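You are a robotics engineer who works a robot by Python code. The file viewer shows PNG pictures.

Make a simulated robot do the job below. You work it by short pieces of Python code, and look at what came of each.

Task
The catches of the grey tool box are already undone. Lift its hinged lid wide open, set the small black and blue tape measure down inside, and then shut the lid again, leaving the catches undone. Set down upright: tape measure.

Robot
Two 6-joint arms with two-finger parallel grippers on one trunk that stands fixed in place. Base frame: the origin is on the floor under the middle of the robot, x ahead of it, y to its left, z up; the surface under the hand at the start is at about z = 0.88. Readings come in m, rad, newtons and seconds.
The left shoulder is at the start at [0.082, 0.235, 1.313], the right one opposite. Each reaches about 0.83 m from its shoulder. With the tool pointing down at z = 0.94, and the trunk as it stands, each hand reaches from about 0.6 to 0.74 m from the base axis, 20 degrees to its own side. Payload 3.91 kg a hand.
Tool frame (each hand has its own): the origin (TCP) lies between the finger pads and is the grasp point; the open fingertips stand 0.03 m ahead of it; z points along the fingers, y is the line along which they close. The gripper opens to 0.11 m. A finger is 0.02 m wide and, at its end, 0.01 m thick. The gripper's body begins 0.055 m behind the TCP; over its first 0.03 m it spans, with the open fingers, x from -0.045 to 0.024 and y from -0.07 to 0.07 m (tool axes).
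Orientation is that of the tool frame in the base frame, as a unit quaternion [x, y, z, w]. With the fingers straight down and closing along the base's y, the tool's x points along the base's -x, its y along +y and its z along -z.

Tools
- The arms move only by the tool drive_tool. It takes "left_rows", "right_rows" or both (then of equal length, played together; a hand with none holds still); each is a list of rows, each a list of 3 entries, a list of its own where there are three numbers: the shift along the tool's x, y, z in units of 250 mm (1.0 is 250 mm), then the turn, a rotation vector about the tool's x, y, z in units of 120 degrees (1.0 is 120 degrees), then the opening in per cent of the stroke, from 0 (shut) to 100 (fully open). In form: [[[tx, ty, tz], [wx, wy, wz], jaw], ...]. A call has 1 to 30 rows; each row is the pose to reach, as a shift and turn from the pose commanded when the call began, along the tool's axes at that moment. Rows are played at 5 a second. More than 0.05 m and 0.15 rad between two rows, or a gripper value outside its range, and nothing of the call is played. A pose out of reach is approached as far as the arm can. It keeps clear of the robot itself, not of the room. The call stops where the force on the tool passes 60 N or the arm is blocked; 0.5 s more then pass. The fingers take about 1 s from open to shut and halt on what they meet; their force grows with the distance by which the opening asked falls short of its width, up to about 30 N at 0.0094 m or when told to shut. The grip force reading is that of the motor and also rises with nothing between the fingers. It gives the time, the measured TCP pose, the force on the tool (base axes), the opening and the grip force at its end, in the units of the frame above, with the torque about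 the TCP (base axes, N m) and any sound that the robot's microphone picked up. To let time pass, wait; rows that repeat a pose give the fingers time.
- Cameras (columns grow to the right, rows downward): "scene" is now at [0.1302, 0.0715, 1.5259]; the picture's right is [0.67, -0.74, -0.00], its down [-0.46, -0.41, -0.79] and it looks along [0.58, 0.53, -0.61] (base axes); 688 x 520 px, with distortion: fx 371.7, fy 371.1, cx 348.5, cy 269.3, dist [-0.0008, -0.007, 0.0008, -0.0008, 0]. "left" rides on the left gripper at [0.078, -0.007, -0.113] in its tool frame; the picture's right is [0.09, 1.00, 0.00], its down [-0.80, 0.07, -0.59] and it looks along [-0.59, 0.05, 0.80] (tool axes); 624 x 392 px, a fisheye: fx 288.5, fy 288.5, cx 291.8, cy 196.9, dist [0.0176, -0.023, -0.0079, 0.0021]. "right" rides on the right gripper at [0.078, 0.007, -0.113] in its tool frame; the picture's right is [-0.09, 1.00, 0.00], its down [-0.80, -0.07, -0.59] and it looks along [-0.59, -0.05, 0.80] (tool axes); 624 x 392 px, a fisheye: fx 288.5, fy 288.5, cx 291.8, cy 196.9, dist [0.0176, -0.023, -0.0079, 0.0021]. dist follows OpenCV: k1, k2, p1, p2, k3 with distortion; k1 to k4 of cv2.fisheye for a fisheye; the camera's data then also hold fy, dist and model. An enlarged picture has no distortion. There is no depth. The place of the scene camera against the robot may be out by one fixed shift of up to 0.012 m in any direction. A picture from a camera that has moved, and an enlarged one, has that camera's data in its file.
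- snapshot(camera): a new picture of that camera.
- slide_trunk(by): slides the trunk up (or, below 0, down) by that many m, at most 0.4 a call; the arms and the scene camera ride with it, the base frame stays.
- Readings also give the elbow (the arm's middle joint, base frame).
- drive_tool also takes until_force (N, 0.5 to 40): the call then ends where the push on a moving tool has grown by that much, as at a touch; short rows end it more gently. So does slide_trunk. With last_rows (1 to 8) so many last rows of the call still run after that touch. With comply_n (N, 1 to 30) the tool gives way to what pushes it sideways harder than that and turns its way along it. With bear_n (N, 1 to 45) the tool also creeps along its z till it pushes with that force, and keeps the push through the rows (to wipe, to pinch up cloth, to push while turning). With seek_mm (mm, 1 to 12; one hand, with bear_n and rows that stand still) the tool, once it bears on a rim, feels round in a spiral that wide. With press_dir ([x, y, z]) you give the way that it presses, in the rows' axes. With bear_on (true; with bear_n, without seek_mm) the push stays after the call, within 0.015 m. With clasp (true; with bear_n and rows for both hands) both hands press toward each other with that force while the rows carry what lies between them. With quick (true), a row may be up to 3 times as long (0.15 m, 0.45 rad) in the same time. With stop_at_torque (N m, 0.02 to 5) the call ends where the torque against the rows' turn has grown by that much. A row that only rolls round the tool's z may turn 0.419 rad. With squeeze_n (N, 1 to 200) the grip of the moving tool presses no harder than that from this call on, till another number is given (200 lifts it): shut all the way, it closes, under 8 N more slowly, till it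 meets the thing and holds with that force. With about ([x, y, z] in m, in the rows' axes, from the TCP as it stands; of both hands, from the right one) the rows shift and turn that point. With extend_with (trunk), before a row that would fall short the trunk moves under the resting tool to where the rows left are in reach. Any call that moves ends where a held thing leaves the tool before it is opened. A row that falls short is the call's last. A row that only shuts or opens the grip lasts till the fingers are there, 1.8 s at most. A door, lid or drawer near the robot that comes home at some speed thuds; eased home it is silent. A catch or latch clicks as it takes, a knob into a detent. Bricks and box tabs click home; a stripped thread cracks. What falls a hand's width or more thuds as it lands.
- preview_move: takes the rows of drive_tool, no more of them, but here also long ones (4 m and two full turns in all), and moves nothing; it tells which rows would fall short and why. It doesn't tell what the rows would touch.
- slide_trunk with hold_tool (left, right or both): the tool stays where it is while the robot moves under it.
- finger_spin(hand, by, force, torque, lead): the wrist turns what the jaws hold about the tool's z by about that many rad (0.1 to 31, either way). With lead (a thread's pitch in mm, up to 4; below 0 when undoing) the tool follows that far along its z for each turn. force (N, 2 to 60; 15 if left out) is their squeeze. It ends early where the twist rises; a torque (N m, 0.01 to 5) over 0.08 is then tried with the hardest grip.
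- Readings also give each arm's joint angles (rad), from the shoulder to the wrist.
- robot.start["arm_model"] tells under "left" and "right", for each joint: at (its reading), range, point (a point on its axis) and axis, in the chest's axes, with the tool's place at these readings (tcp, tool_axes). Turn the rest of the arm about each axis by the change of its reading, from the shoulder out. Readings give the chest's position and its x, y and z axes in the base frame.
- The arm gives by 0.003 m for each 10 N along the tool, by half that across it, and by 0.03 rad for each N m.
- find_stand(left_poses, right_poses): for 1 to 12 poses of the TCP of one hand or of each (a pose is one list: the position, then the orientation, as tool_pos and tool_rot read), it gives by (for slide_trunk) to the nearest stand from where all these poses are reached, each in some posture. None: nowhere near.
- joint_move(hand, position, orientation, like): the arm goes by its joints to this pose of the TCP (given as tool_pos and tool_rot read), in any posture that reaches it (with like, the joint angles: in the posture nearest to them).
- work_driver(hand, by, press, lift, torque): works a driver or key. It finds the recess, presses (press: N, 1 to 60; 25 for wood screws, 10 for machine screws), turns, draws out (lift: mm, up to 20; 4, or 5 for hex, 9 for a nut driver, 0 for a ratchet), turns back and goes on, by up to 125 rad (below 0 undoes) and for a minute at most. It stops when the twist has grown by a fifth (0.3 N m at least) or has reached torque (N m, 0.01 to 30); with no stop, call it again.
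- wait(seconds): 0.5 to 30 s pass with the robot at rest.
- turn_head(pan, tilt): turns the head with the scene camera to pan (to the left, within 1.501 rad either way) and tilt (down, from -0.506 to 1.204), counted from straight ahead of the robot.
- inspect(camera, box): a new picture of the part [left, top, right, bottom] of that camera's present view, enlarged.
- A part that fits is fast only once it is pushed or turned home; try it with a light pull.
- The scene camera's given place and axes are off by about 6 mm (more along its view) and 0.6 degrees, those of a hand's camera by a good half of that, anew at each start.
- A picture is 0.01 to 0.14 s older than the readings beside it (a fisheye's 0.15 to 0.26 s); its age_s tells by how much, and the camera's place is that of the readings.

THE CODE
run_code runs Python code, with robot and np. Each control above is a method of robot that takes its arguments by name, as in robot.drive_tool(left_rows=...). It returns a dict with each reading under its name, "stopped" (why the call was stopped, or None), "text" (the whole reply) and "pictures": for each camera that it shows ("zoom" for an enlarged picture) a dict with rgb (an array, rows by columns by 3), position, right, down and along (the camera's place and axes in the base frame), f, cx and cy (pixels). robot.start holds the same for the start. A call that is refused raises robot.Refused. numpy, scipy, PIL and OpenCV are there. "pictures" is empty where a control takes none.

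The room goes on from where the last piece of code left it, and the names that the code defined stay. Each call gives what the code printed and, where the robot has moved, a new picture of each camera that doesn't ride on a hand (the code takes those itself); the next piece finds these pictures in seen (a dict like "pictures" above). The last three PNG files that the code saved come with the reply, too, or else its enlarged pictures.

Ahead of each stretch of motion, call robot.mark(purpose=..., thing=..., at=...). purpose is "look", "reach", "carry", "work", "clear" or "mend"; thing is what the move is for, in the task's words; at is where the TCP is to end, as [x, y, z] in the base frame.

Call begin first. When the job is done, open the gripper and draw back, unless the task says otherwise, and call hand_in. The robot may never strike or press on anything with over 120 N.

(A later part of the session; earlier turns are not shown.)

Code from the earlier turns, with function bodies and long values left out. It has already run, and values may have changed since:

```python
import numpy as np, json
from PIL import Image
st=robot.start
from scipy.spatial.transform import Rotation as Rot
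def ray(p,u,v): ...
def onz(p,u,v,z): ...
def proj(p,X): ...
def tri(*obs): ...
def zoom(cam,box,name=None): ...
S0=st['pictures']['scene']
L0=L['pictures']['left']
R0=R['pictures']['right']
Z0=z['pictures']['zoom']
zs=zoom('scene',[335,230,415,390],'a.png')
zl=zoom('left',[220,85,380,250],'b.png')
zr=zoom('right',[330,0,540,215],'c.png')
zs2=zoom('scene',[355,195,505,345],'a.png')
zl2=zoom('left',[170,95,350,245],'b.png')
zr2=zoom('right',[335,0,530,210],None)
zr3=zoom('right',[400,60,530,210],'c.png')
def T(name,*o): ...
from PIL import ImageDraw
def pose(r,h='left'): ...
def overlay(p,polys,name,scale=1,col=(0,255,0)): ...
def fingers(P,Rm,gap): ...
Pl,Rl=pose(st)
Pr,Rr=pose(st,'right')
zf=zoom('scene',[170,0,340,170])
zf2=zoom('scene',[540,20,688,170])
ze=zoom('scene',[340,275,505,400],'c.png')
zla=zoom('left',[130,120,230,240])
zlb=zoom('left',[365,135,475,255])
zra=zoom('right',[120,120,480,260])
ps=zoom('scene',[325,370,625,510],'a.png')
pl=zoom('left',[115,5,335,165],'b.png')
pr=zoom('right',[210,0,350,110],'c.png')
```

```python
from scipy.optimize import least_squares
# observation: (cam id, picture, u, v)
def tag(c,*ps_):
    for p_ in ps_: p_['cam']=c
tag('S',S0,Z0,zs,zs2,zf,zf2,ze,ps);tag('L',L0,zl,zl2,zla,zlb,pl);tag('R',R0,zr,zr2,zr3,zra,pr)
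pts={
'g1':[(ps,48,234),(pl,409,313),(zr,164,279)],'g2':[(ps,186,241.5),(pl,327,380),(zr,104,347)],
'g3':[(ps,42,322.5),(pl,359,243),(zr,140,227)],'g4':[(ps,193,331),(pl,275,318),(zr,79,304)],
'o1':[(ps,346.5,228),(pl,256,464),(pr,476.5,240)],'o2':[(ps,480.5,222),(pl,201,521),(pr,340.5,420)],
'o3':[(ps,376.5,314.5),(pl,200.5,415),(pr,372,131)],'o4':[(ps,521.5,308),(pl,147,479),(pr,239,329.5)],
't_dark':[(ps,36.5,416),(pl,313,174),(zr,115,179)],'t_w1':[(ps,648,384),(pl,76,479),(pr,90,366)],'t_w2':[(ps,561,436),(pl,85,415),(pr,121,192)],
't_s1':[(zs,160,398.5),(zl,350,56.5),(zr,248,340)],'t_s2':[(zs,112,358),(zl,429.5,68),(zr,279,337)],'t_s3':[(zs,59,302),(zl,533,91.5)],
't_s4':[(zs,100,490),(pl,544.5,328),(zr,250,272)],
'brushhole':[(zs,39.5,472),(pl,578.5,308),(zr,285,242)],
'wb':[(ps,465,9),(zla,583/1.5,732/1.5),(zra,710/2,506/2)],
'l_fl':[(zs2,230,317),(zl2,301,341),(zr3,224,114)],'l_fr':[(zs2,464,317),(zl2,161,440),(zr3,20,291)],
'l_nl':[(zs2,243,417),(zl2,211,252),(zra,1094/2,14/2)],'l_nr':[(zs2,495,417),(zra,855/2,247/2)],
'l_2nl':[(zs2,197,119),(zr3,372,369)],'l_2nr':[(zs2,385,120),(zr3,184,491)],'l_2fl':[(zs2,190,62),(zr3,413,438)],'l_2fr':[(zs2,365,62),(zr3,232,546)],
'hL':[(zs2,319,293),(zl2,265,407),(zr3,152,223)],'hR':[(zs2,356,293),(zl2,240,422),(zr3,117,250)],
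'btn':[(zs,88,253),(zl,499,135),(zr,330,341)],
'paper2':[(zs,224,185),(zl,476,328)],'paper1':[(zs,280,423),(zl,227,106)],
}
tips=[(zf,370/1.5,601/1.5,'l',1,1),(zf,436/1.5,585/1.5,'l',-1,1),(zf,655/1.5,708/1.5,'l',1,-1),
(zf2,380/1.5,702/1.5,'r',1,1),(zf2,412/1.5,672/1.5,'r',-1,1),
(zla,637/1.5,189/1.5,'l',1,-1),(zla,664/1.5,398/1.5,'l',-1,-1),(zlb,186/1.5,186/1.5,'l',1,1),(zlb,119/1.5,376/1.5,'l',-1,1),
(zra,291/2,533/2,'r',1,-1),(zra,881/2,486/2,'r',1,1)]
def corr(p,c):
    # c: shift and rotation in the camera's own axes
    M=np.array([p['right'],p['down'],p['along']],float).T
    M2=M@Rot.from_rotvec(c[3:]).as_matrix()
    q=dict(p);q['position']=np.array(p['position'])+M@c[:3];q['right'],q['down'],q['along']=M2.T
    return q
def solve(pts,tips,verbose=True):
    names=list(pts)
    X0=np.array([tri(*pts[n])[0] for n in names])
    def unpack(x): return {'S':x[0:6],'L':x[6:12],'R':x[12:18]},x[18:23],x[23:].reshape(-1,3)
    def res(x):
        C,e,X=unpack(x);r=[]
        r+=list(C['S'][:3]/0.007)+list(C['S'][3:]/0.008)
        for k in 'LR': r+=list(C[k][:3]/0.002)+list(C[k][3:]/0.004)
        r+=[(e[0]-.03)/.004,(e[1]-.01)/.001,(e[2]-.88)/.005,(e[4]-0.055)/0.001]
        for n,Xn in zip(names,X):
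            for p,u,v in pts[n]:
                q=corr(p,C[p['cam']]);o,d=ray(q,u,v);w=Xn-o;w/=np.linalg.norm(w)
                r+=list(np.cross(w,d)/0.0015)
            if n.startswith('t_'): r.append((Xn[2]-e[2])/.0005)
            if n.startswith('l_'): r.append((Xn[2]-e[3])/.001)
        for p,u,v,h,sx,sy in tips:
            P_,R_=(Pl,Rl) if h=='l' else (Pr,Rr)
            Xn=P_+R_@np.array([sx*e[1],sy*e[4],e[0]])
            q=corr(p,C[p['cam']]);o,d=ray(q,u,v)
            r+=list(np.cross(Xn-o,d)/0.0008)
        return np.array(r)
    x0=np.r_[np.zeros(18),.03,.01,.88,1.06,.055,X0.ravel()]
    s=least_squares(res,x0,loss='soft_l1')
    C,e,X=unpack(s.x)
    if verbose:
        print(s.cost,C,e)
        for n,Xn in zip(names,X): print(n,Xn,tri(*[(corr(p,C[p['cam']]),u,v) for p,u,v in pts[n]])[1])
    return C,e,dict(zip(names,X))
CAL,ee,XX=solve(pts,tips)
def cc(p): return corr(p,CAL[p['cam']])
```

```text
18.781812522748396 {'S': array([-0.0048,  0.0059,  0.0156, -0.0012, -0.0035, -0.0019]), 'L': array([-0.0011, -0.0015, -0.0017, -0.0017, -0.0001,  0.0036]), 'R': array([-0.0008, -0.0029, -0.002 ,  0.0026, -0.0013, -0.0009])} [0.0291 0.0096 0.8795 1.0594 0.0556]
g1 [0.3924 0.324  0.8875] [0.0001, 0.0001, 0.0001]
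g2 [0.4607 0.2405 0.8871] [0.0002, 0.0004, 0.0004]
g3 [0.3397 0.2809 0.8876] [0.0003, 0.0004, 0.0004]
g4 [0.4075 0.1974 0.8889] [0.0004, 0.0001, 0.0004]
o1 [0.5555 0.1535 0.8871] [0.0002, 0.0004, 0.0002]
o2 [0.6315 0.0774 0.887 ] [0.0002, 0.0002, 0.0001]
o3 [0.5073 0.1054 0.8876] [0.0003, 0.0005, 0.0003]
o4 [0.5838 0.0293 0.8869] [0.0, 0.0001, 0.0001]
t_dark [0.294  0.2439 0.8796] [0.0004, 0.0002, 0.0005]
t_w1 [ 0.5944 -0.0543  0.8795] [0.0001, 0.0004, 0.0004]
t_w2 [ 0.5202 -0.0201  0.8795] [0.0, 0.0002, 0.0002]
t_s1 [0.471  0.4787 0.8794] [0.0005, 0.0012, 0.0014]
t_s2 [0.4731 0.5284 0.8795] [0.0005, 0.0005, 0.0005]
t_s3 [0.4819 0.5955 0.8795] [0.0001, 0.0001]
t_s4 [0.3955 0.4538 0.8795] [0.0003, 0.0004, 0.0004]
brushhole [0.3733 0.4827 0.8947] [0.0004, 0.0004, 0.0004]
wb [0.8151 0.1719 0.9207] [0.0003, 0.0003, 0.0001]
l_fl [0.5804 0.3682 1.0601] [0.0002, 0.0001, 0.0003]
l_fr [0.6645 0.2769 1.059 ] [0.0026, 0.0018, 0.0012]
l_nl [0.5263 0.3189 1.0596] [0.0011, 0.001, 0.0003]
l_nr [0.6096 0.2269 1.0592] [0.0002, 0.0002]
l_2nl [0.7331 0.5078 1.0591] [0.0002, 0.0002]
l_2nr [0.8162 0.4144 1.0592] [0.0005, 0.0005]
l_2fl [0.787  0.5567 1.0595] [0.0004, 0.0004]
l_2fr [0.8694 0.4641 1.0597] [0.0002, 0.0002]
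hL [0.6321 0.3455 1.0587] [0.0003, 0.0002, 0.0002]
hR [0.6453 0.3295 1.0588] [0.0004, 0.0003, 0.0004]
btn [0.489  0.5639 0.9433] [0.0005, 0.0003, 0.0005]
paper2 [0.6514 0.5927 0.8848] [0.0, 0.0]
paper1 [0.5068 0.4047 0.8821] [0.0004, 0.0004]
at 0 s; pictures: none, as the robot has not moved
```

```python
Cb=(XX['l_nl']+XX['l_nr']+XX['l_2fl']+XX['l_2fr'])/4;Cb[2]=0
U=(XX['l_2fl']+XX['l_2fr']-XX['l_nl']-XX['l_nr']);U[2]=0;U/=np.linalg.norm(U)
W=np.array([U[1],-U[0],0]);Zv=np.array([0,0,1.])
def B(u,w,z): return Cb+u*U+w*W+z*Zv
def inB(X): X=np.array(X)-Cb; return np.array([X@U,X@W,X[2]])
print(Cb,U,np.degrees(np.arctan2(U[1],U[0])))
def TB(name,*o):
    X,e=tri(*[(cc(p),u,v) for p,u,v in o]); print(name,inB(X),e); return X
def ZB(name,p,u,v,z): X=onz(cc(p),u,v,z);print(name,inB(X));return X
def onplane(p,u,v,n,X0):
    o,d=ray(cc(p),u,v);return o+d*((X0-o)@n)/(d@n)
for n in XX:
    if n[:2] in('l_','hL','hR','bt'):print(n,inB(XX[n]))
TB('lip near',(zs,328,175),(zl,284,346));TB('lip far',(zs,324,108),(zl,351,424))
TB('catch near a',(zs,261,329),(zl,241,152));TB('catch near b',(zs,261,272),(zl,282,205));
TB('catch far a',(zs,261,107),(zl,451,410));TB('catch far b',(zs,261,67),(zl,482,450));
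TB('tape hook',(zs,95,322),(zl,472,88))
ZB('bottom near edge',ze,350,459,.8795);ZB('bottom near edge L',ze,180,458,.8795);ZB('bottom near edge R',ze,535,460,.8795)
ZB('bottom left',ze,149,435,.8795);ZB('bottom right',ze,556,447,.8795)
ZB('wall',Z0,150,172,.8795);ZB('wall',Z0,600,160,.8795)
ZB('bin corner',Z0,47,318,.8795);ZB('bin corner far',Z0,70,190,.8795)
for s,nm in((0.082,0.235),'L'),((0.082,-0.235),'R'): print(nm,inB([s[0],s[1],1.313]))
print('tcp',inB(Pl),inB(Pr))
k1=zoom('left',[240,118,305,168],'a.png');k2=zoom('left',[282,160,326,204],'b.png');k3=zoom('scene',[340,235,400,345],'c.png')
tag('L',k1,k2);tag('S',k3)
```

```text
[0.6981 0.3916 0.    ] [0.7386 0.6741 0.    ] 42.38535518667743
l_fl [-0.1027 -0.062   1.0601]
l_fr [-0.1022  0.0621  1.059 ]
l_nl [-0.1759 -0.062   1.0596]
l_nr [-0.1764  0.062   1.0592]
l_2nl [ 0.1042 -0.0622  1.0591]
l_2nr [0.1027 0.0628 1.0592]
l_2fl [ 0.1769 -0.062   1.0595]
l_2fr [0.1754 0.062  1.0597]
hL [-0.0799 -0.0104  1.0587]
hR [-0.0808  0.0104  1.0588]
btn [-0.0383 -0.2682  0.9433]
lip near [-0.0325 -0.107   1.0084] [0.0, 0.0]
lip far [ 0.0363 -0.1067  1.0111] [0.0001, 0.0001]
catch near a [-0.1284 -0.1503  0.9673] [0.0004, 0.0004]
catch near b [-0.093  -0.1513  0.9797] [0.0009, 0.0009]
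catch far a [ 0.094  -0.1501  0.9687] [0.0003, 0.0003]
catch far b [ 0.1267 -0.1512  0.9815] [0.0011, 0.0011]
tape hook [-0.0509 -0.267   0.8892] [0.0005, 0.0005]
bottom near edge [-0.1913 -0.0033  0.8795]
bottom near edge L [-0.1907 -0.0845  0.8795]
bottom near edge R [-0.1919  0.085   0.8795]
bottom left [-0.1778 -0.0986  0.8795]
bottom right [-0.1846  0.0969  0.8795]
wall [ 0.2117 -0.2405  0.8795]
wall [0.2357 0.311  0.8795]
bin corner [-0.0283 -0.3265  0.8795]
bin corner far [ 0.1766 -0.3323  0.8795]
L [-0.5606 -0.2996  1.313 ]
R [-0.8775  0.0476  1.313 ]
tcp [-0.2212 -0.2492  1.4027] [-0.2753  0.148   1.3955]
at 0 s; pictures: a.png, b.png, c.png
```

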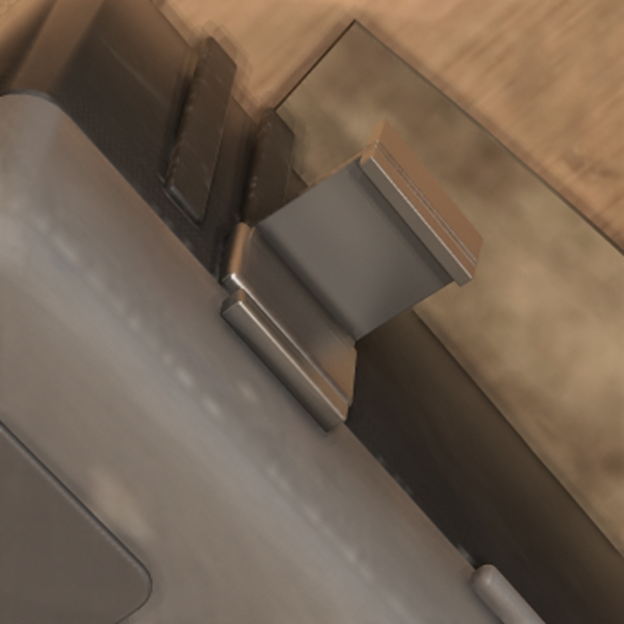

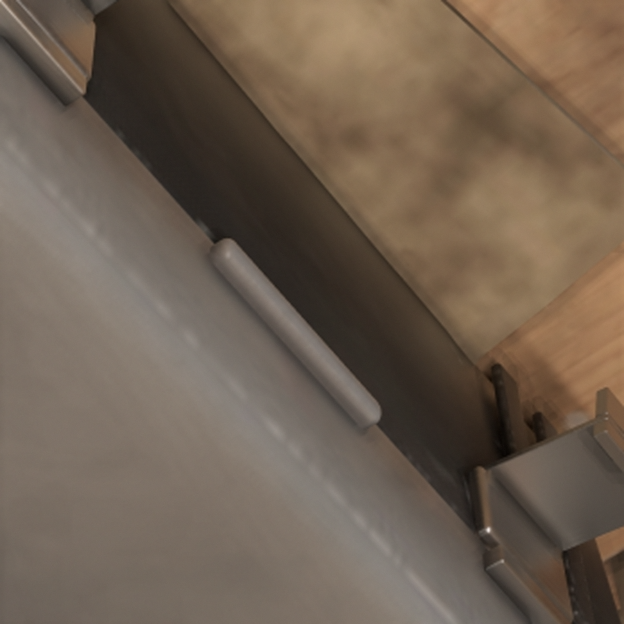

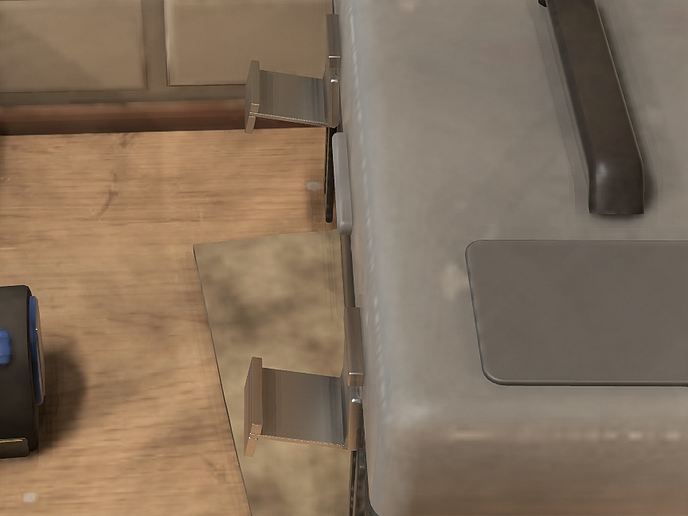

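```python
def rrect(hu,hw,r,z,n=6):
    out=[]
    for (su,sw,a0) in((1,1,0),(-1,1,90),(-1,-1,180),(1,-1,270)):
        for a in np.radians(np.linspace(a0,a0+90,n)):
            out.append(B(su*(hu-r)+r*np.cos(a),sw*(hw-r)+r*np.sin(a),z))
    return out+[out[0]]
def boxw(u0,u1,w0,w1,z0,z1):
    P=[[B(u0,w0,z),B(u1,w0,z),B(u1,w1,z),B(u0,w1,z),B(u0,w0,z)] for z in(z0,z1)]
    return P+[[B(u,w,z0),B(u,w,z1)] for u in(u0,u1) for w in (w0,w1)]
# seam: points on the near end and the front
for zz in (0.995,1.0,1.005,1.01):
    print(zz,'end',inB(onz(cc(ze),380,299,zz)),'front L',inB(onz(cc(k2),150,160,zz)),inB(onz(cc(k2),420,475,zz)),'end L',inB(onz(cc(zl2),190,186,zz)),'front S',inB(onz(cc(ze),149,275,zz)),'back S',inB(onz(cc(ze),633,288,zz)))
print(inB(cc(S0)['position']),inB(cc(L0)['position']),inB(cc(R0)['position']))
m=[rrect(.197,.102,.018,1.003),rrect(.192,.098,.018,.8795),rrect(.197,.102,.018,1.045),rrect(.183,.088,.01,1.058)]+boxw(-.035,.035,-.109,-.102,1.003,1.011)
overlay(cc(Z0),m,'a.png',1.8);overlay(cc(zl2),m,'b.png',1.8);overlay(cc(zr2),m,'c.png',1.8)
```

```text
0.995 end [-0.1908 -0.0046  0.995 ] front L [-0.0576 -0.1021  0.995 ] [ 0.0691 -0.0993  0.995 ] end L [-0.199  -0.0495  0.995 ] front S [-0.1773 -0.1035  0.995 ] back S [-0.1847  0.1065  0.995 ]
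1.0 end [-0.195 -0.006  1.   ] front L [-0.0597 -0.104   1.    ] [ 0.0657 -0.1012  1.    ] end L [-0.1999 -0.0518  1.    ] front S [-0.1816 -0.104   1.    ] back S [-0.189  0.104  1.   ]
1.005 end [-0.1992 -0.0074  1.005 ] front L [-0.0619 -0.1059  1.005 ] [ 0.0623 -0.1031  1.005 ] end L [-0.2007 -0.0542  1.005 ] front S [-0.186  -0.1045  1.005 ] back S [-0.1933  0.1015  1.005 ]
1.01 end [-0.2035 -0.0088  1.01  ] front L [-0.0641 -0.1077  1.01  ] [ 0.0589 -0.105   1.01  ] end L [-0.2015 -0.0566  1.01  ] front S [-0.1903 -0.1049  1.01  ] back S [-0.1975  0.099   1.01  ]
[-0.6266 -0.1511  1.5117] [-0.2857 -0.2974  1.5179] [-0.3302  0.0872  1.5095]
at 0 s; pictures: a.png, b.png, c.png
```

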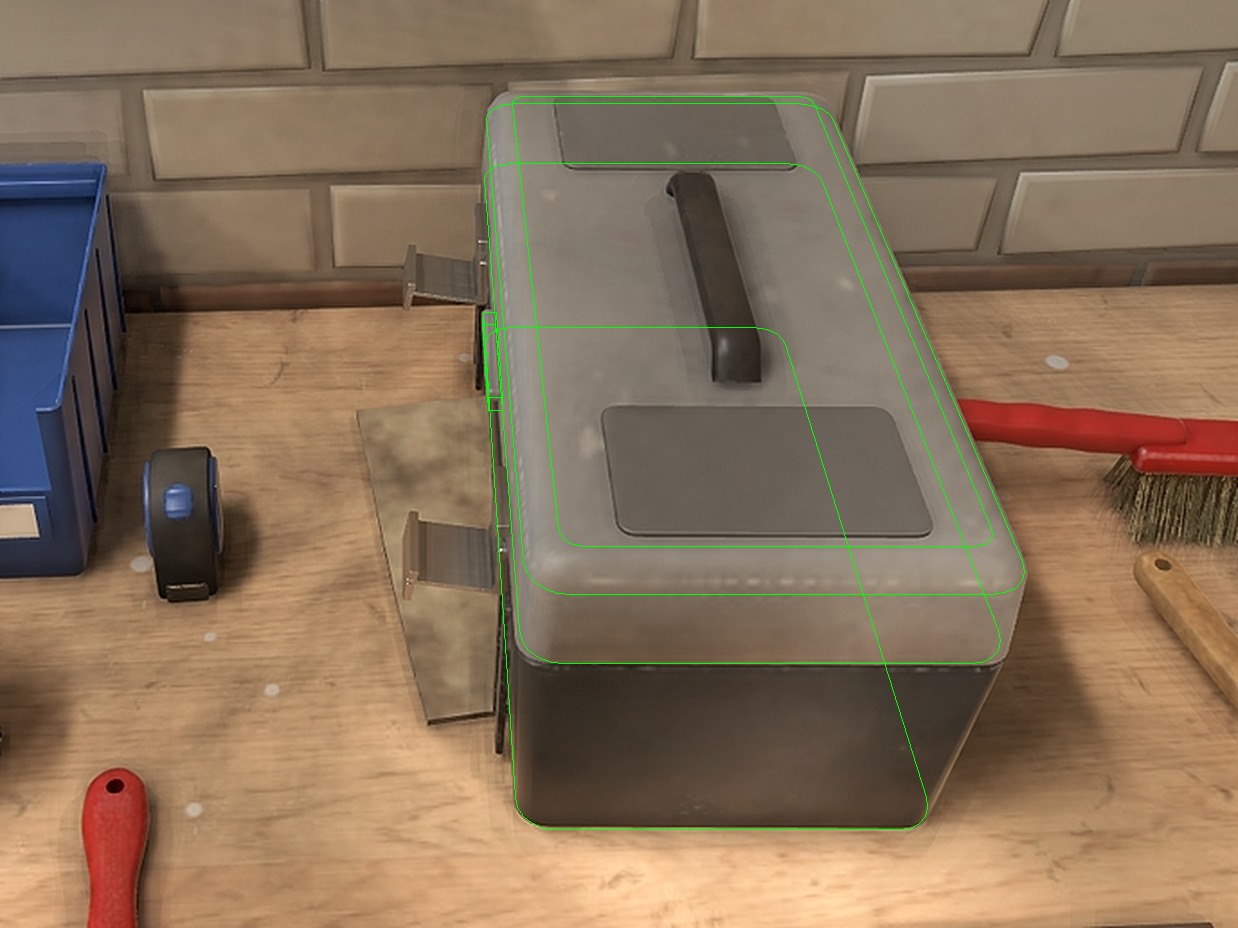

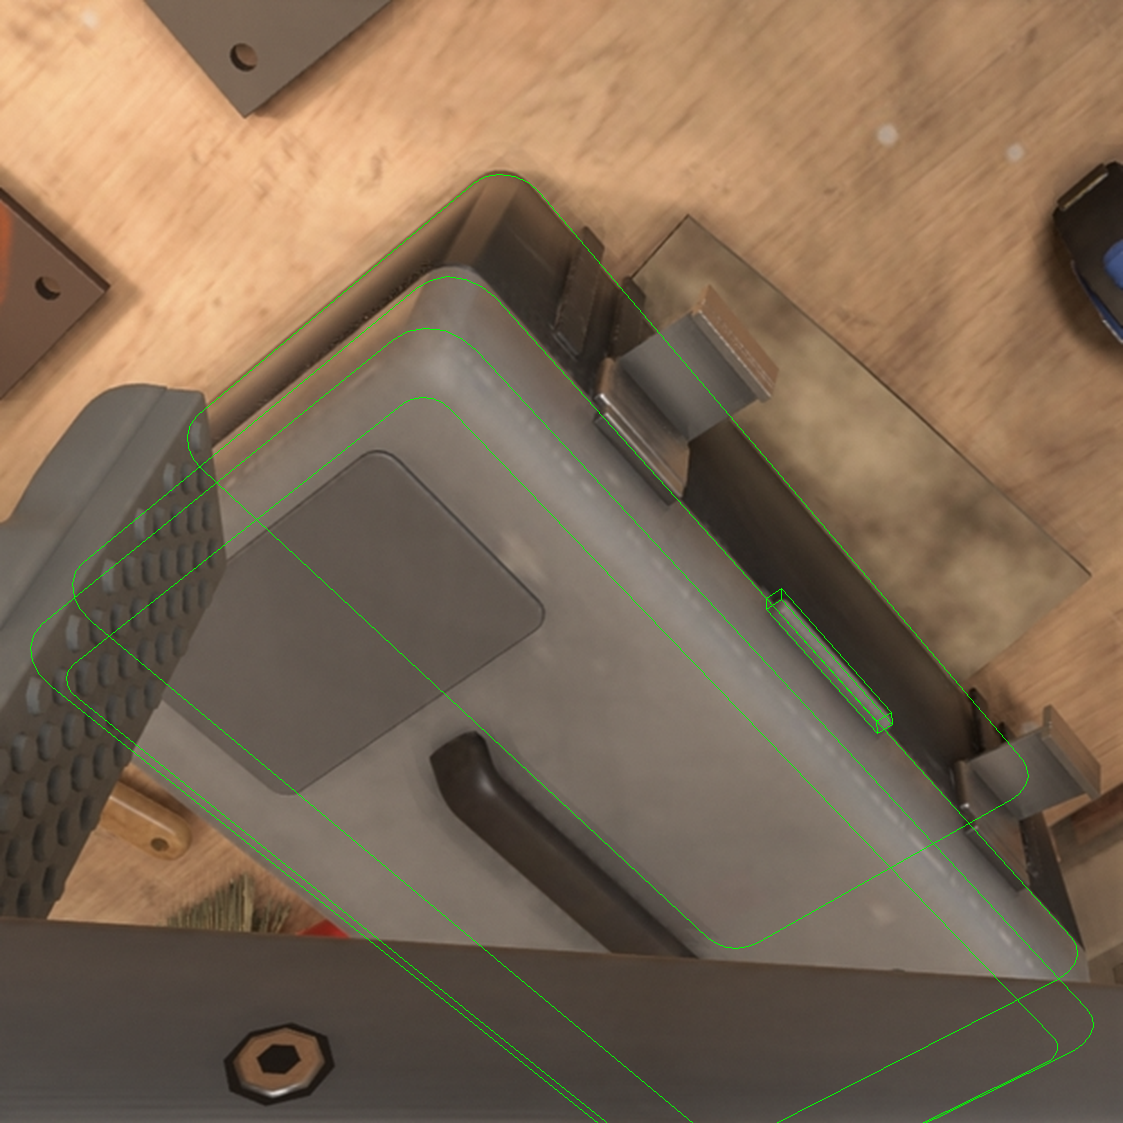

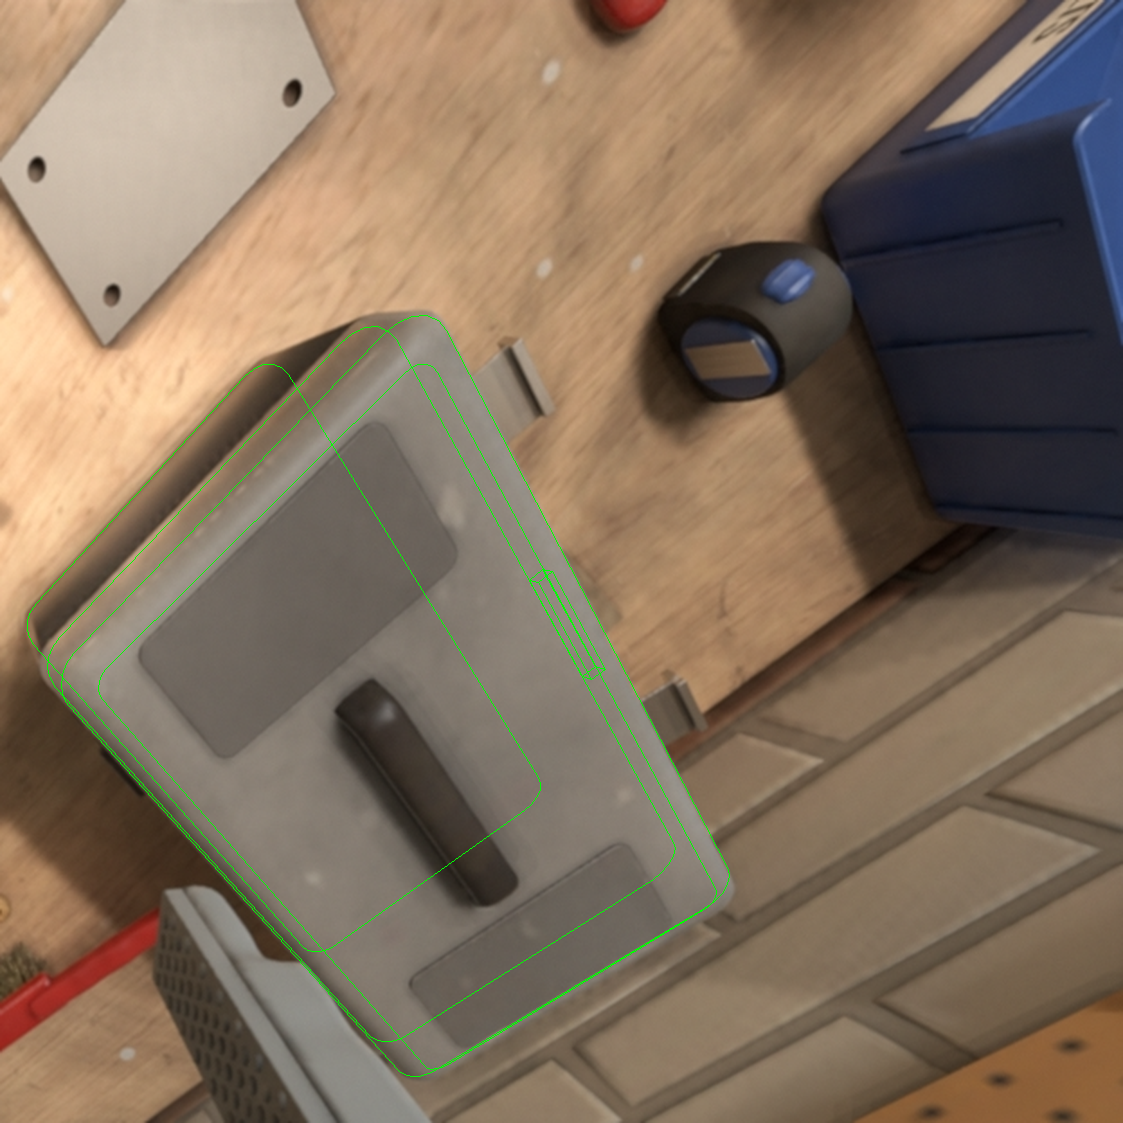

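```python
AM=st['arm_model']
CH0=np.array(st['chest position']);CA=np.array(st['chest axes']).T
def fk(h,q,ch=CH0,full=False):
    m=AM[h];Rm=np.eye(3);t=np.zeros(3);P=[]
    for i in range(7):
        P.append(Rm@np.array(m['point'][i])+t)
        if i==2: continue
        a=np.array(m['axis'][i]);a=a/np.linalg.norm(a);p=np.array(m['point'][i])
        Ri=Rot.from_rotvec(a*(q[i]-m['at'][i])).as_matrix()
        t=Rm@(p-Ri@p)+t;Rm=Rm@Ri
    pos=ch+CA@(Rm@np.array(m['tcp'])+t);Rt=CA@Rm@np.array(m['tool_axes']).T
    if full: return pos,Rt,[ch+CA@p for p in P]
    return pos,Rt
for h in('left','right'):
    p_,R_=fk(h,AM[h]['at']);print(p_,st[h+'_tool_pos'],Rot.from_matrix(R_).as_quat())
IDX=[0,1,3,4,5,6]
def ik(h,P,Rm,q0,ch=CH0):
    rg=np.array(AM[h]['range'])[IDX]
    def f(x):
        q=np.zeros(7);q[IDX]=x;p_,R_=fk(h,q,ch)
        return np.r_[p_-P,0.2*Rot.from_matrix(R_@Rm.T).as_rotvec()]
    s=least_squares(f,np.clip(np.array(q0)[IDX],rg[:,0]+1e-4,rg[:,1]-1e-4),bounds=(rg[:,0],rg[:,1]),xtol=1e-7,ftol=1e-9)
    q=np.zeros(7);q[IDX]=s.x
    return q,np.linalg.norm(s.fun)
h1=zoom('scene',[400,220,450,290],'a.png');h2=zoom('right',[420,78,490,160],'b.png');h3=zoom('left',[222,185,286,245],'c.png')
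tag('S',h1);tag('R',h2);tag('L',h3)
```

```text
[0.362  0.4234 1.4053] [0.3667, 0.4266, 1.4027] [-0.0002  1.      0.0008  0.0015]
[0.5904 0.094  1.3981] [0.5945, 0.0968, 1.3955] [-0.0002  1.      0.0007  0.001 ]
at 0 s; pictures: a.png, b.png, c.png
```

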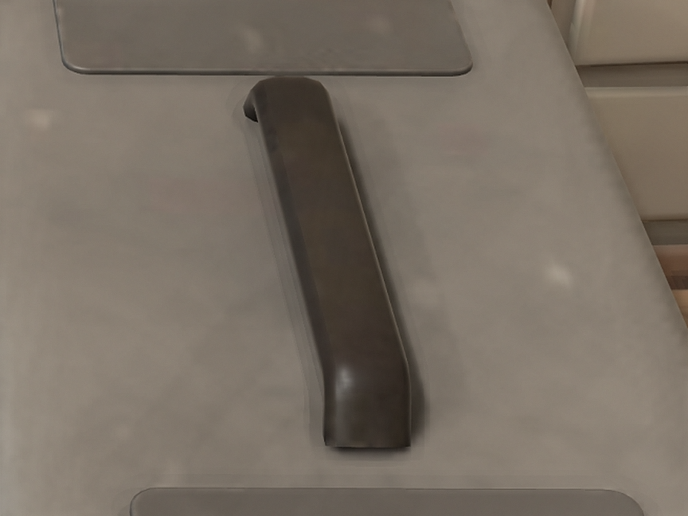

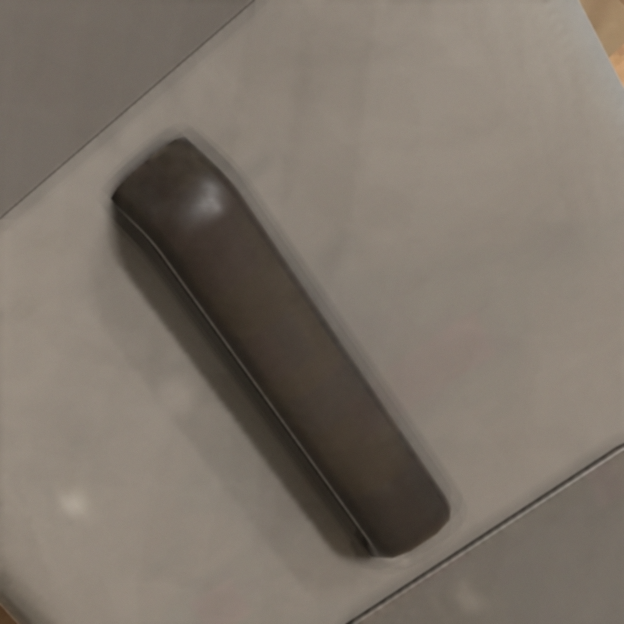

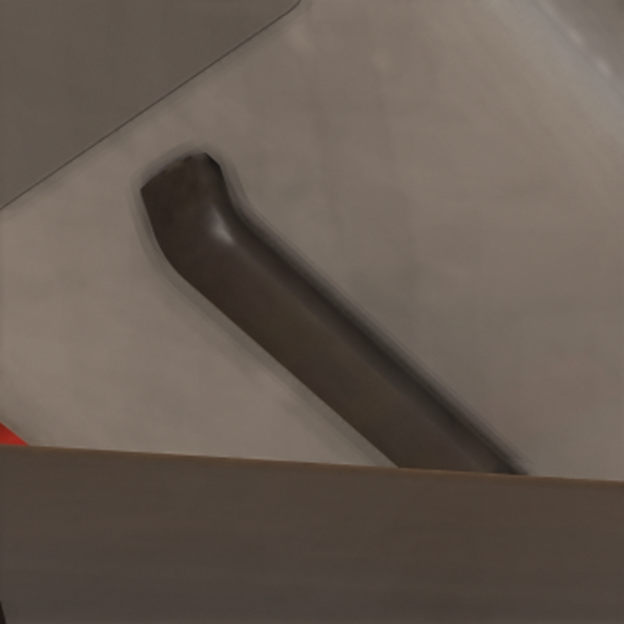

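```python
for nm,p_,uv,w_ in [('L top right',h3,(300,378),.010),('L top right bend',h3,(176,270),.010),('L bottom left',h3,(400,365),-.011),('L bottom left bend',h3,(240,222),-.011),
   ('S right',h1,(378,240),.011),('S left bottom',h1,(295,260),-.011),('R left',h2,(340,335),-.011),('R right top edge',h2,(240,365),.011),('R bend',h2,(160,255),.011)]:
    print(nm,inB(onplane(p_,*uv,W,B(0,w_,0))))
ZB('far foot',h1,246,112,1.058)
HW,HZ=0.107,1.005
def lidR(th): # rotation of the lid about the hinge: front edge goes up
    return Rot.from_rotvec(U*th).as_matrix()
print(inB(B(0,HW,HZ)+lidR(.5)@(-W*.2)))
def lidpose(P,Rm,th):
    H=B(0,HW,HZ);M=lidR(th);return H+M@(P-H),M@Rm
def frame(z,x):
    z=z/np.linalg.norm(z);x=x-(x@z)*z;x/=np.linalg.norm(x);return np.c_[x,np.cross(z,x),z]
for h,q0 in(('right',[1.3,0,0,.3,0,0,0]),('left',[1.3,0,0,.6,0,0,0])):
  for al,ug,hh in((75,-.085,.032),(65,-.08,.026),(50,-.075,.024)):
    a=np.radians(al);Rg=frame(U*np.sin(a)-Zv*np.cos(a),Zv);Pg=B(ug,0,1.058+hh)
    for dz in(-.1,-.18):
      out=[]
      for th in(0,30,60,75,90,105):
        P_,R_=lidpose(Pg,Rg,np.radians(th))
        best=min((ik(h,P_,R_,np.array(q0)+np.array([0,0,0,0,a5,-.5,a7]),CH0+[0,0,dz]) for a5,a7 in((0,0),(0,2.5),(0,-2.5),(2,0),(-2,0))),key=lambda t:t[1])
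        out.append((th,round(best[1],3),round(best[0][3],2)))
      print(h,al,dz,[tuple(map(float,o)) for o in out])
```

```text
L top right [-0.021   0.01    1.0744]
L top right bend [-0.0661  0.01    1.0747]
L bottom left [-0.0068 -0.011   1.0711]
L bottom left bend [-0.0661 -0.011   1.072 ]
S right [-0.017   0.011   1.0787]
S left bottom [-0.0175 -0.011   1.0724]
R left [-0.007  -0.011   1.0733]
R right top edge [-0.0135  0.011   1.0645]
R bend [-0.0602  0.011   1.0646]
far foot [ 0.0798 -0.01    1.058 ]
[-0.     -0.0685  1.1009]
right 75 -0.1 [(0.0, 0.09, 0.03), (30.0, 0.037, 0.65), (60.0, 0.0, 0.76), (75.0, 0.0, 0.64), (90.0, 0.0, 0.43), (105.0, 0.006, 0.12)]
right 75 -0.18 [(0.0, 0.077, 0.03), (30.0, 0.023, 0.76), (60.0, 0.0, 0.79), (75.0, 0.0, 0.71), (90.0, 0.0, 0.59), (105.0, 0.0, 0.41)]
right 65 -0.1 [(0.0, 0.082, 0.03), (30.0, 0.02, 0.56), (60.0, 0.0, 0.53), (75.0, 0.0, 0.06), (90.0, 0.013, 0.12), (105.0, 0.026, 0.12)]
right 65 -0.18 [(0.0, 0.065, 0.03), (30.0, 0.004, 0.68), (60.0, 0.0, 0.56), (75.0, 0.0, 0.38), (90.0, 0.005, 0.12), (105.0, 0.015, 0.12)]
right 50 -0.1 [(0.0, 0.074, 0.03), (30.0, 0.003, 0.12), (60.0, 0.019, 0.12), (75.0, 0.032, 0.12), (90.0, 0.045, 0.12), (105.0, 0.06, 0.12)]
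right 50 -0.18 [(0.0, 0.053, 0.03), (30.0, 0.007, 0.12), (60.0, 0.02, 0.12), (75.0, 0.029, 0.12), (90.0, 0.038, 0.12), (105.0, 0.048, 0.12)]
left 75 -0.1 [(0.0, 0.0, 1.86), (30.0, 0.0, 1.62), (60.0, 0.0, 1.25), (75.0, 0.0, 1.02), (90.0, 0.0, 0.75), (105.0, 0.0, 0.32)]
left 75 -0.18 [(0.0, 0.0, 1.9), (30.0, 0.0, 1.64), (60.0, 0.0, 1.27), (75.0, 0.0, 1.07), (90.0, 0.0, 0.84), (105.0, 0.0, 0.59)]
left 65 -0.1 [(0.0, 0.0, 1.83), (30.0, 0.0, 1.54), (60.0, 0.0, 1.09), (75.0, 0.0, 0.8), (90.0, 0.0, 0.28), (105.0, 0.019, 0.12)]
left 65 -0.18 [(0.0, 0.0, 1.85), (30.0, 0.0, 1.54), (60.0, 0.0, 1.11), (75.0, 0.0, 0.84), (90.0, 0.0, 0.5), (105.0, 0.009, 0.12)]
left 50 -0.1 [(0.0, 0.0, 1.75), (30.0, 0.0, 1.37), (60.0, 0.0, 0.74), (75.0, 0.008, 0.12), (90.0, 0.035, 0.12), (105.0, 0.056, 0.12)]
left 50 -0.18 [(0.0, 0.0, 1.74), (30.0, 0.0, 1.34), (60.0, 0.0, 0.73), (75.0, 0.005, 0.12), (90.0, 0.028, 0.12), (105.0, 0.045, 0.12)]
at 0 s; pictures: none, as the robot has not moved
```

```python
print('bench edge',inB(onz(cc(ps),100,487,.8795)),inB(onz(cc(ps),600,459,.8795)))
print('knuckle',inB(onz(cc(zra),815/2,346/2,1.005)),inB(onz(cc(zra),855/2,389/2,1.005)))
TB('can top',(S0,214,330),(L0,768/2,83/2),(zr,508,83))
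TB('bin corner top',(Z0,22,227),(zr,427,290))
TB('bin far top',(Z0,58,92),(zr,457,430))
def grasp(al,ug,hh):
    a=np.radians(al);return B(ug,0,1.058+hh),frame(U*np.sin(a)-Zv*np.cos(a),Zv)
Pg,Rg=grasp(69,-.078,.026)
rng=np.random.default_rng(0)
def allik(h,P,Rm,ch,n=40):
    rg=np.array(AM[h]['range']);sol=[]
    for i in range(n):
        q,e=ik(h,P,Rm,rng.uniform(rg[:,0],rg[:,1]),ch)
        if e<1e-3 and not any(np.abs(q-s).max()<.05 for s in sol): sol.append(q)
    return sol
sols=allik('left',Pg,Rg,CH0+[0,0,-.05])
for q in sols: print(q,inB(fk('left',q,CH0+[0,0,-.05],True)[2][3]))
for dz in(0,-.05,-.08,-.12,-.2):
  for q in sols:
    ch=CH0+[0,0,dz];q,e=ik('left',Pg,Rg,q,ch);q00=q.copy();el=inB(fk('left',q,ch,True)[2][3])
    for th in range(0,126,3):
        q2,e=ik('left',*lidpose(Pg,Rg,np.radians(th)),q,ch)
        if e>1e-3:break
        q=q2
    print(dz,'elbow0',el,'max',th-3,q00.round(2),q.round(2))
```

```text
bench edge [-0.4379 -0.1222  0.8795] [-0.4223  0.2033  0.8795]
knuckle [-0.1314  0.1073  1.005 ] [-0.0934  0.107   1.005 ]
can top [-0.1532 -0.4005  1.0006] [0.0005, 0.0005, 0.0005]
bin corner top [-0.0292 -0.333   0.9964] [0.0023, 0.0023]
bin far top [ 0.1941 -0.3339  1.0023] [0.0012, 0.0012]
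[ 0.5357  0.111   0.      1.7847 -0.6877 -1.3907 -2.4895] [-0.3956 -0.1817  0.9737]
[0.5358 0.1104 0.     1.7847 2.4534 1.3909 0.6519] [-0.3958 -0.1816  0.9737]
0 elbow0 [-0.4181 -0.1934  1.0084] max 63 [ 0.46  0.08  0.    1.71 -0.74 -1.27 -2.4 ] [ 0.91 -0.11  0.    0.97 -1.33 -1.41 -3.  ]
0 elbow0 [-0.4182 -0.1932  1.0084] max 84 [0.46 0.08 0.   1.71 2.41 1.27 0.74] [ 1.17 -0.13  0.    0.32  1.68  1.44  0.23]
-0.05 elbow0 [-0.3956 -0.1817  0.9737] max 39 [ 0.54  0.11  0.    1.78 -0.69 -1.39 -2.49] [ 0.81 -0.04  0.    1.43 -1.08 -1.47 -2.99]
-0.05 elbow0 [-0.3958 -0.1816  0.9737] max 90 [0.54 0.11 0.   1.78 2.45 1.39 0.65] [ 1.24 -0.13  0.    0.32  1.67  1.46  0.09]
-0.08 elbow0 [-0.3806 -0.174   0.9557] max 33 [ 0.59  0.13  0.    1.82 -0.66 -1.46 -2.53] [ 0.82 -0.    0.    1.52 -1.   -1.52 -2.99]
-0.08 elbow0 [-0.3807 -0.1738  0.9557] max 93 [0.59 0.13 0.   1.82 2.48 1.46 0.61] [ 1.26 -0.13  0.    0.34  1.67  1.46 -0.01]
-0.12 elbow0 [-0.3595 -0.163   0.9351] max 27 [ 0.67  0.16  0.    1.85 -0.63 -1.56 -2.59] [ 0.86  0.04  0.    1.61 -0.91 -1.59 -2.99]
-0.12 elbow0 [-0.3596 -0.1628  0.9351] max 99 [0.67 0.16 0.   1.85 2.51 1.56 0.56] [ 1.38 -0.13  0.    0.18  1.67  1.47 -0.05]
-0.2 elbow0 [-0.318  -0.1409  0.9056] max 18 [ 0.84  0.23  0.    1.86 -0.58 -1.73 -2.67] [ 0.97  0.14  0.    1.7  -0.77 -1.73 -2.97]
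-0.2 elbow0 [-0.3181 -0.1407  0.9056] max 105 [0.84 0.23 0.   1.86 2.57 1.73 0.47] [ 1.43 -0.11  0.    0.29  1.67  1.47 -0.3 ]
at 0 s; pictures: none, as the robot has not moved
```

```python
def tool_boxes(P,Rm,bx):
    out=[]
    for (x0,x1,y0,y1,z0,z1) in bx:
        f=lambda x,y,z:P+Rm@np.array([x,y,z])
        out+=[[f(x0,y0,z),f(x1,y0,z),f(x1,y1,z),f(x0,y1,z),f(x0,y0,z)] for z in(z0,z1)]
        out+=[[f(x,y,z0),f(x,y,z1)] for x in(x0,x1) for y in(y0,y1)]
    return out
zf3=zoom('scene',[170,0,330,110]);tag('S',zf3)
overlay(cc(zf3),tool_boxes(Pl,Rl,[(-.022,.022,-.06,.06,-.055,-.078),(-.045,.024,-.07,.07,-.055,-.085)]),'a.png',1.6)
zg=zoom('left',[0,250,110,392],'b.png');tag('L',zg)
zf4=zoom('scene',[590,0,688,100]);tag('S',zf4)
overlay(cc(zf4),tool_boxes(Pr,Rr,[(-.022,.022,-.06,.06,-.055,-.078)]),'c.png',1.3)
```

```text
at 0 s; pictures: a.png, b.png, c.png
```

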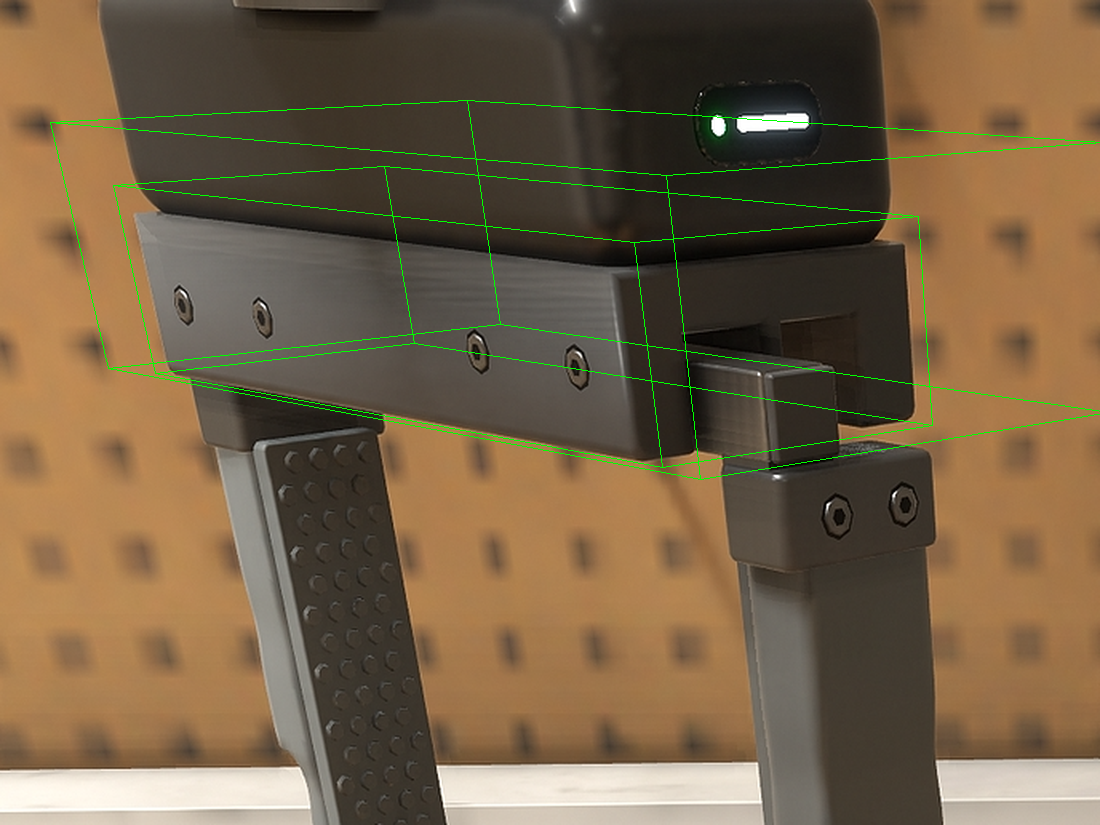

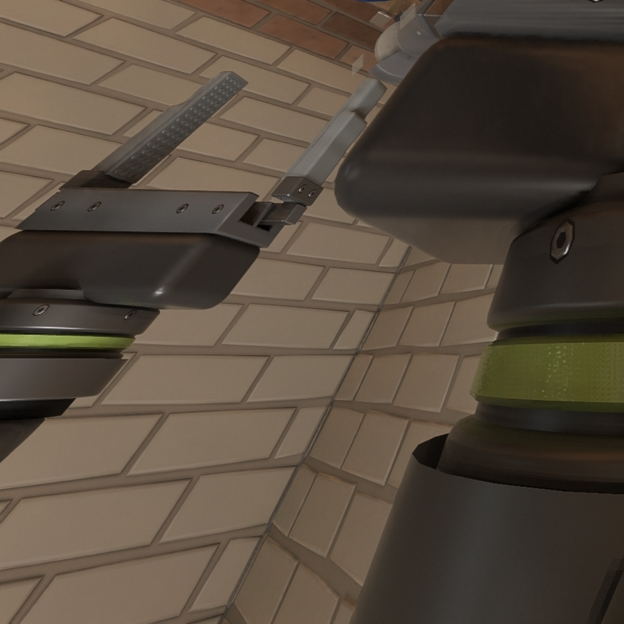

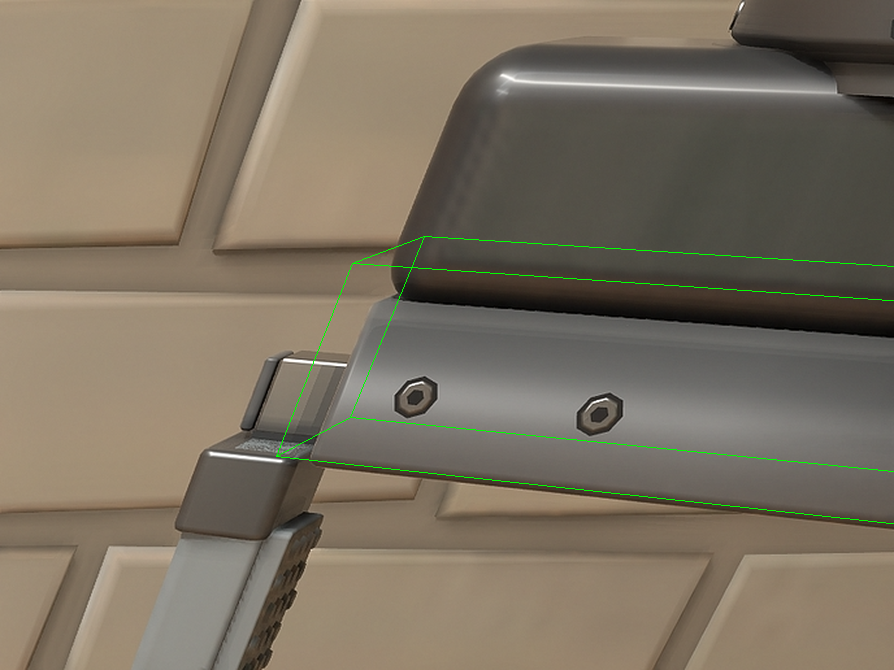

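```python
w1=zoom('left',[20,180,140,310],'a.png');w2=zoom('right',[70,140,290,300],'b.png');w3=zoom('scene',[560,170,688,420],'c.png')
tag('L',w1);tag('R',w2);tag('S',w3)
ZB('lamp base',R0,235,210,.90);ZB('bottle',R0,132,208,1.0)
```

```text
lamp base [-0.1144  0.5566  0.9   ]
bottle [-0.3521  0.6624  1.    ]
at 0 s; pictures: a.png, b.png, c.png
```

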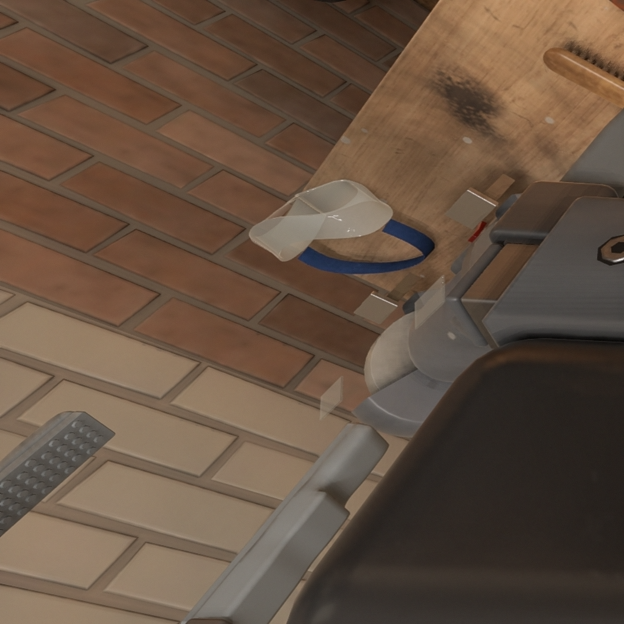

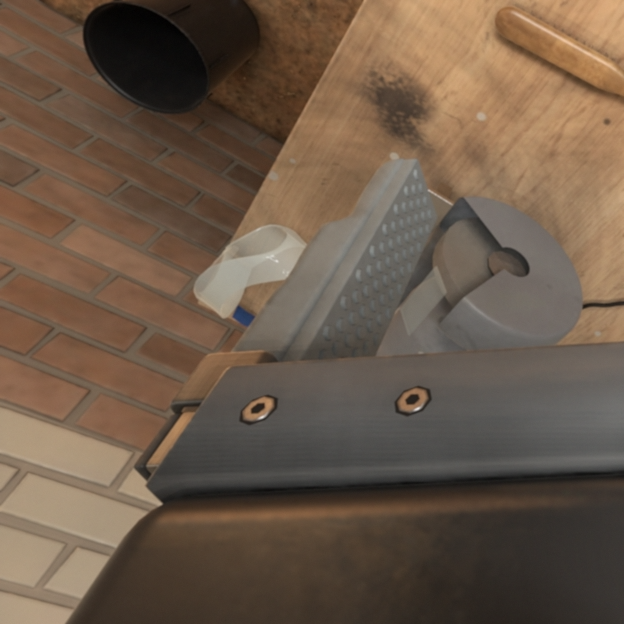

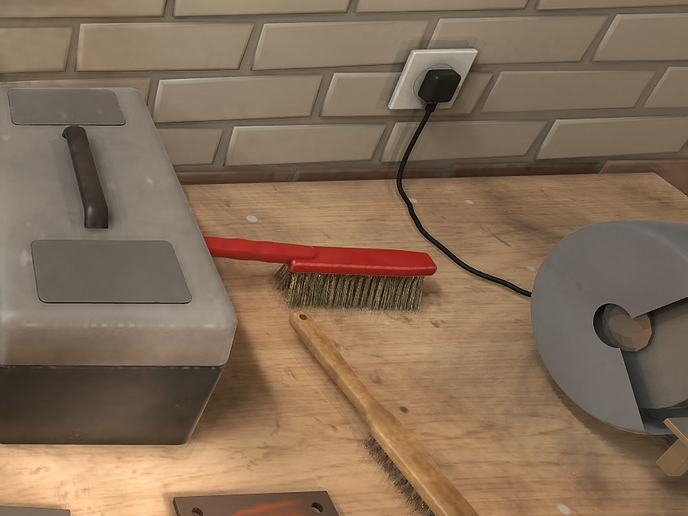

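```python
TB('grinder axle',(w3,621,327),(w2,509,263))
from scipy.spatial.transform import Slerp
from scipy.interpolate import CubicSpline, RotationSpline
CMD={'left':pose(st),'right':pose(st,'right')}
def rows_from(h,poses,jaws,base=None):
    P0,R0_=base or CMD[h]
    return [[list(map(float,R0_.T@(P-P0)/0.25)),list(map(float,Rot.from_matrix(R0_.T@Rm).as_rotvec()/np.radians(120))),float(j)] for (P,Rm),j in zip(poses,jaws)]
def path(keys,step=0.035,astep=0.11,ease=True,n=None):
    # smooth path through key poses, evenly timed, eased at both ends
    Ps=np.array([k[0] for k in keys]);Rs=Rot.from_matrix([k[1] for k in keys])
    d=[max(np.linalg.norm(Ps[i+1]-Ps[i])/step,(Rs[i].inv()*Rs[i+1]).magnitude()/astep,1e-3) for i in range(len(keys)-1)]
    t=np.r_[0,np.cumsum(d)]
    from scipy.interpolate import PchipInterpolator
    fp=PchipInterpolator(t,Ps);fr=Slerp(t,Rs)
    n=n or int(np.ceil(t[-1]*(1.2 if ease else 1)))+(1 if ease else 0)
    s=np.arange(1,n+1)/n
    if ease: s=0.6*s+0.4*(3*s**2-2*s**3)
    return [(fp(x),fr(min(x,t[-1])).as_matrix()) for x in s*t[-1]]
def show(r,h='left'):
    P_,R_=pose(r,h)
    print('t',r['time_s'],'stopped',r['stopped'],'| box',inB(P_),'gap',r[h+'_finger_gap'],'grip',r[h+'_gripper_force'])
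    F=np.array(r[h+'_ft_force']);Tq=np.array(r[h+'_wrist_torque'])
    print(' F(u,w,z)',np.array([F@U,F@W,F[2]]).round(1),'T',np.array([Tq@U,Tq@W,Tq[2]]).round(2),'q',r[h+'_joint angles'],'elbow',inB(r[h+'_elbow']),'chest',r['chest position'])
    print(' err vs cmd',(inB(P_)-inB(CMD[h][0])).round(4),Rot.from_matrix(R_@CMD[h][1].T).as_rotvec().round(3))
    for k in r:
        if 'sound' in k or 'heard' in k: print(k,r[k])
def drive(h,poses,jaws,**kw):
    global last
    if np.isscalar(jaws): jaws=[jaws]*len(poses)
    r=robot.drive_tool(**{h+'_rows':rows_from(h,poses,jaws)},**kw)
    CMD[h]=poses[-1] if not r['stopped'] else pose(r,h)
    last=r;show(r,h);return r
Ppark=np.array([0.56,-0.27,1.33])
rp=path([CMD['right'],(Ppark,Rr)],step=.04)
print(len(rp),robot.preview_move(right_rows=rows_from('right',rp,[100]*len(rp)))['text'])
Pg,Rg=grasp(70,-.076,.0245)
Ppre=Pg-0.06*U+0.075*Zv
q,e=ik('left',Ppre,Rg,[.5,.1,0,1.75,2.43,1.33,.7]);print(q,e,inB(fk('left',q,CH0,True)[2][3]));qpre=q
q0=np.array(st['left_joint angles'])
for s in np.linspace(0,1,11):
    p_,R_,J=fk('left',q0+(q-q0)*s,CH0,True);print(round(s,1),inB(p_),'elbow',inB(J[3]),'wrist',inB(J[5]))
```

```text
grinder axle [-0.1559  0.465   1.0055] [0.0002, 0.0002]
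Traceback (most recent call last):
  File "code16", line 3, in <module>
    from scipy.interpolate import CubicSpline, RotationSpline
at 0 s; pictures: none, as the robot has not moved
```

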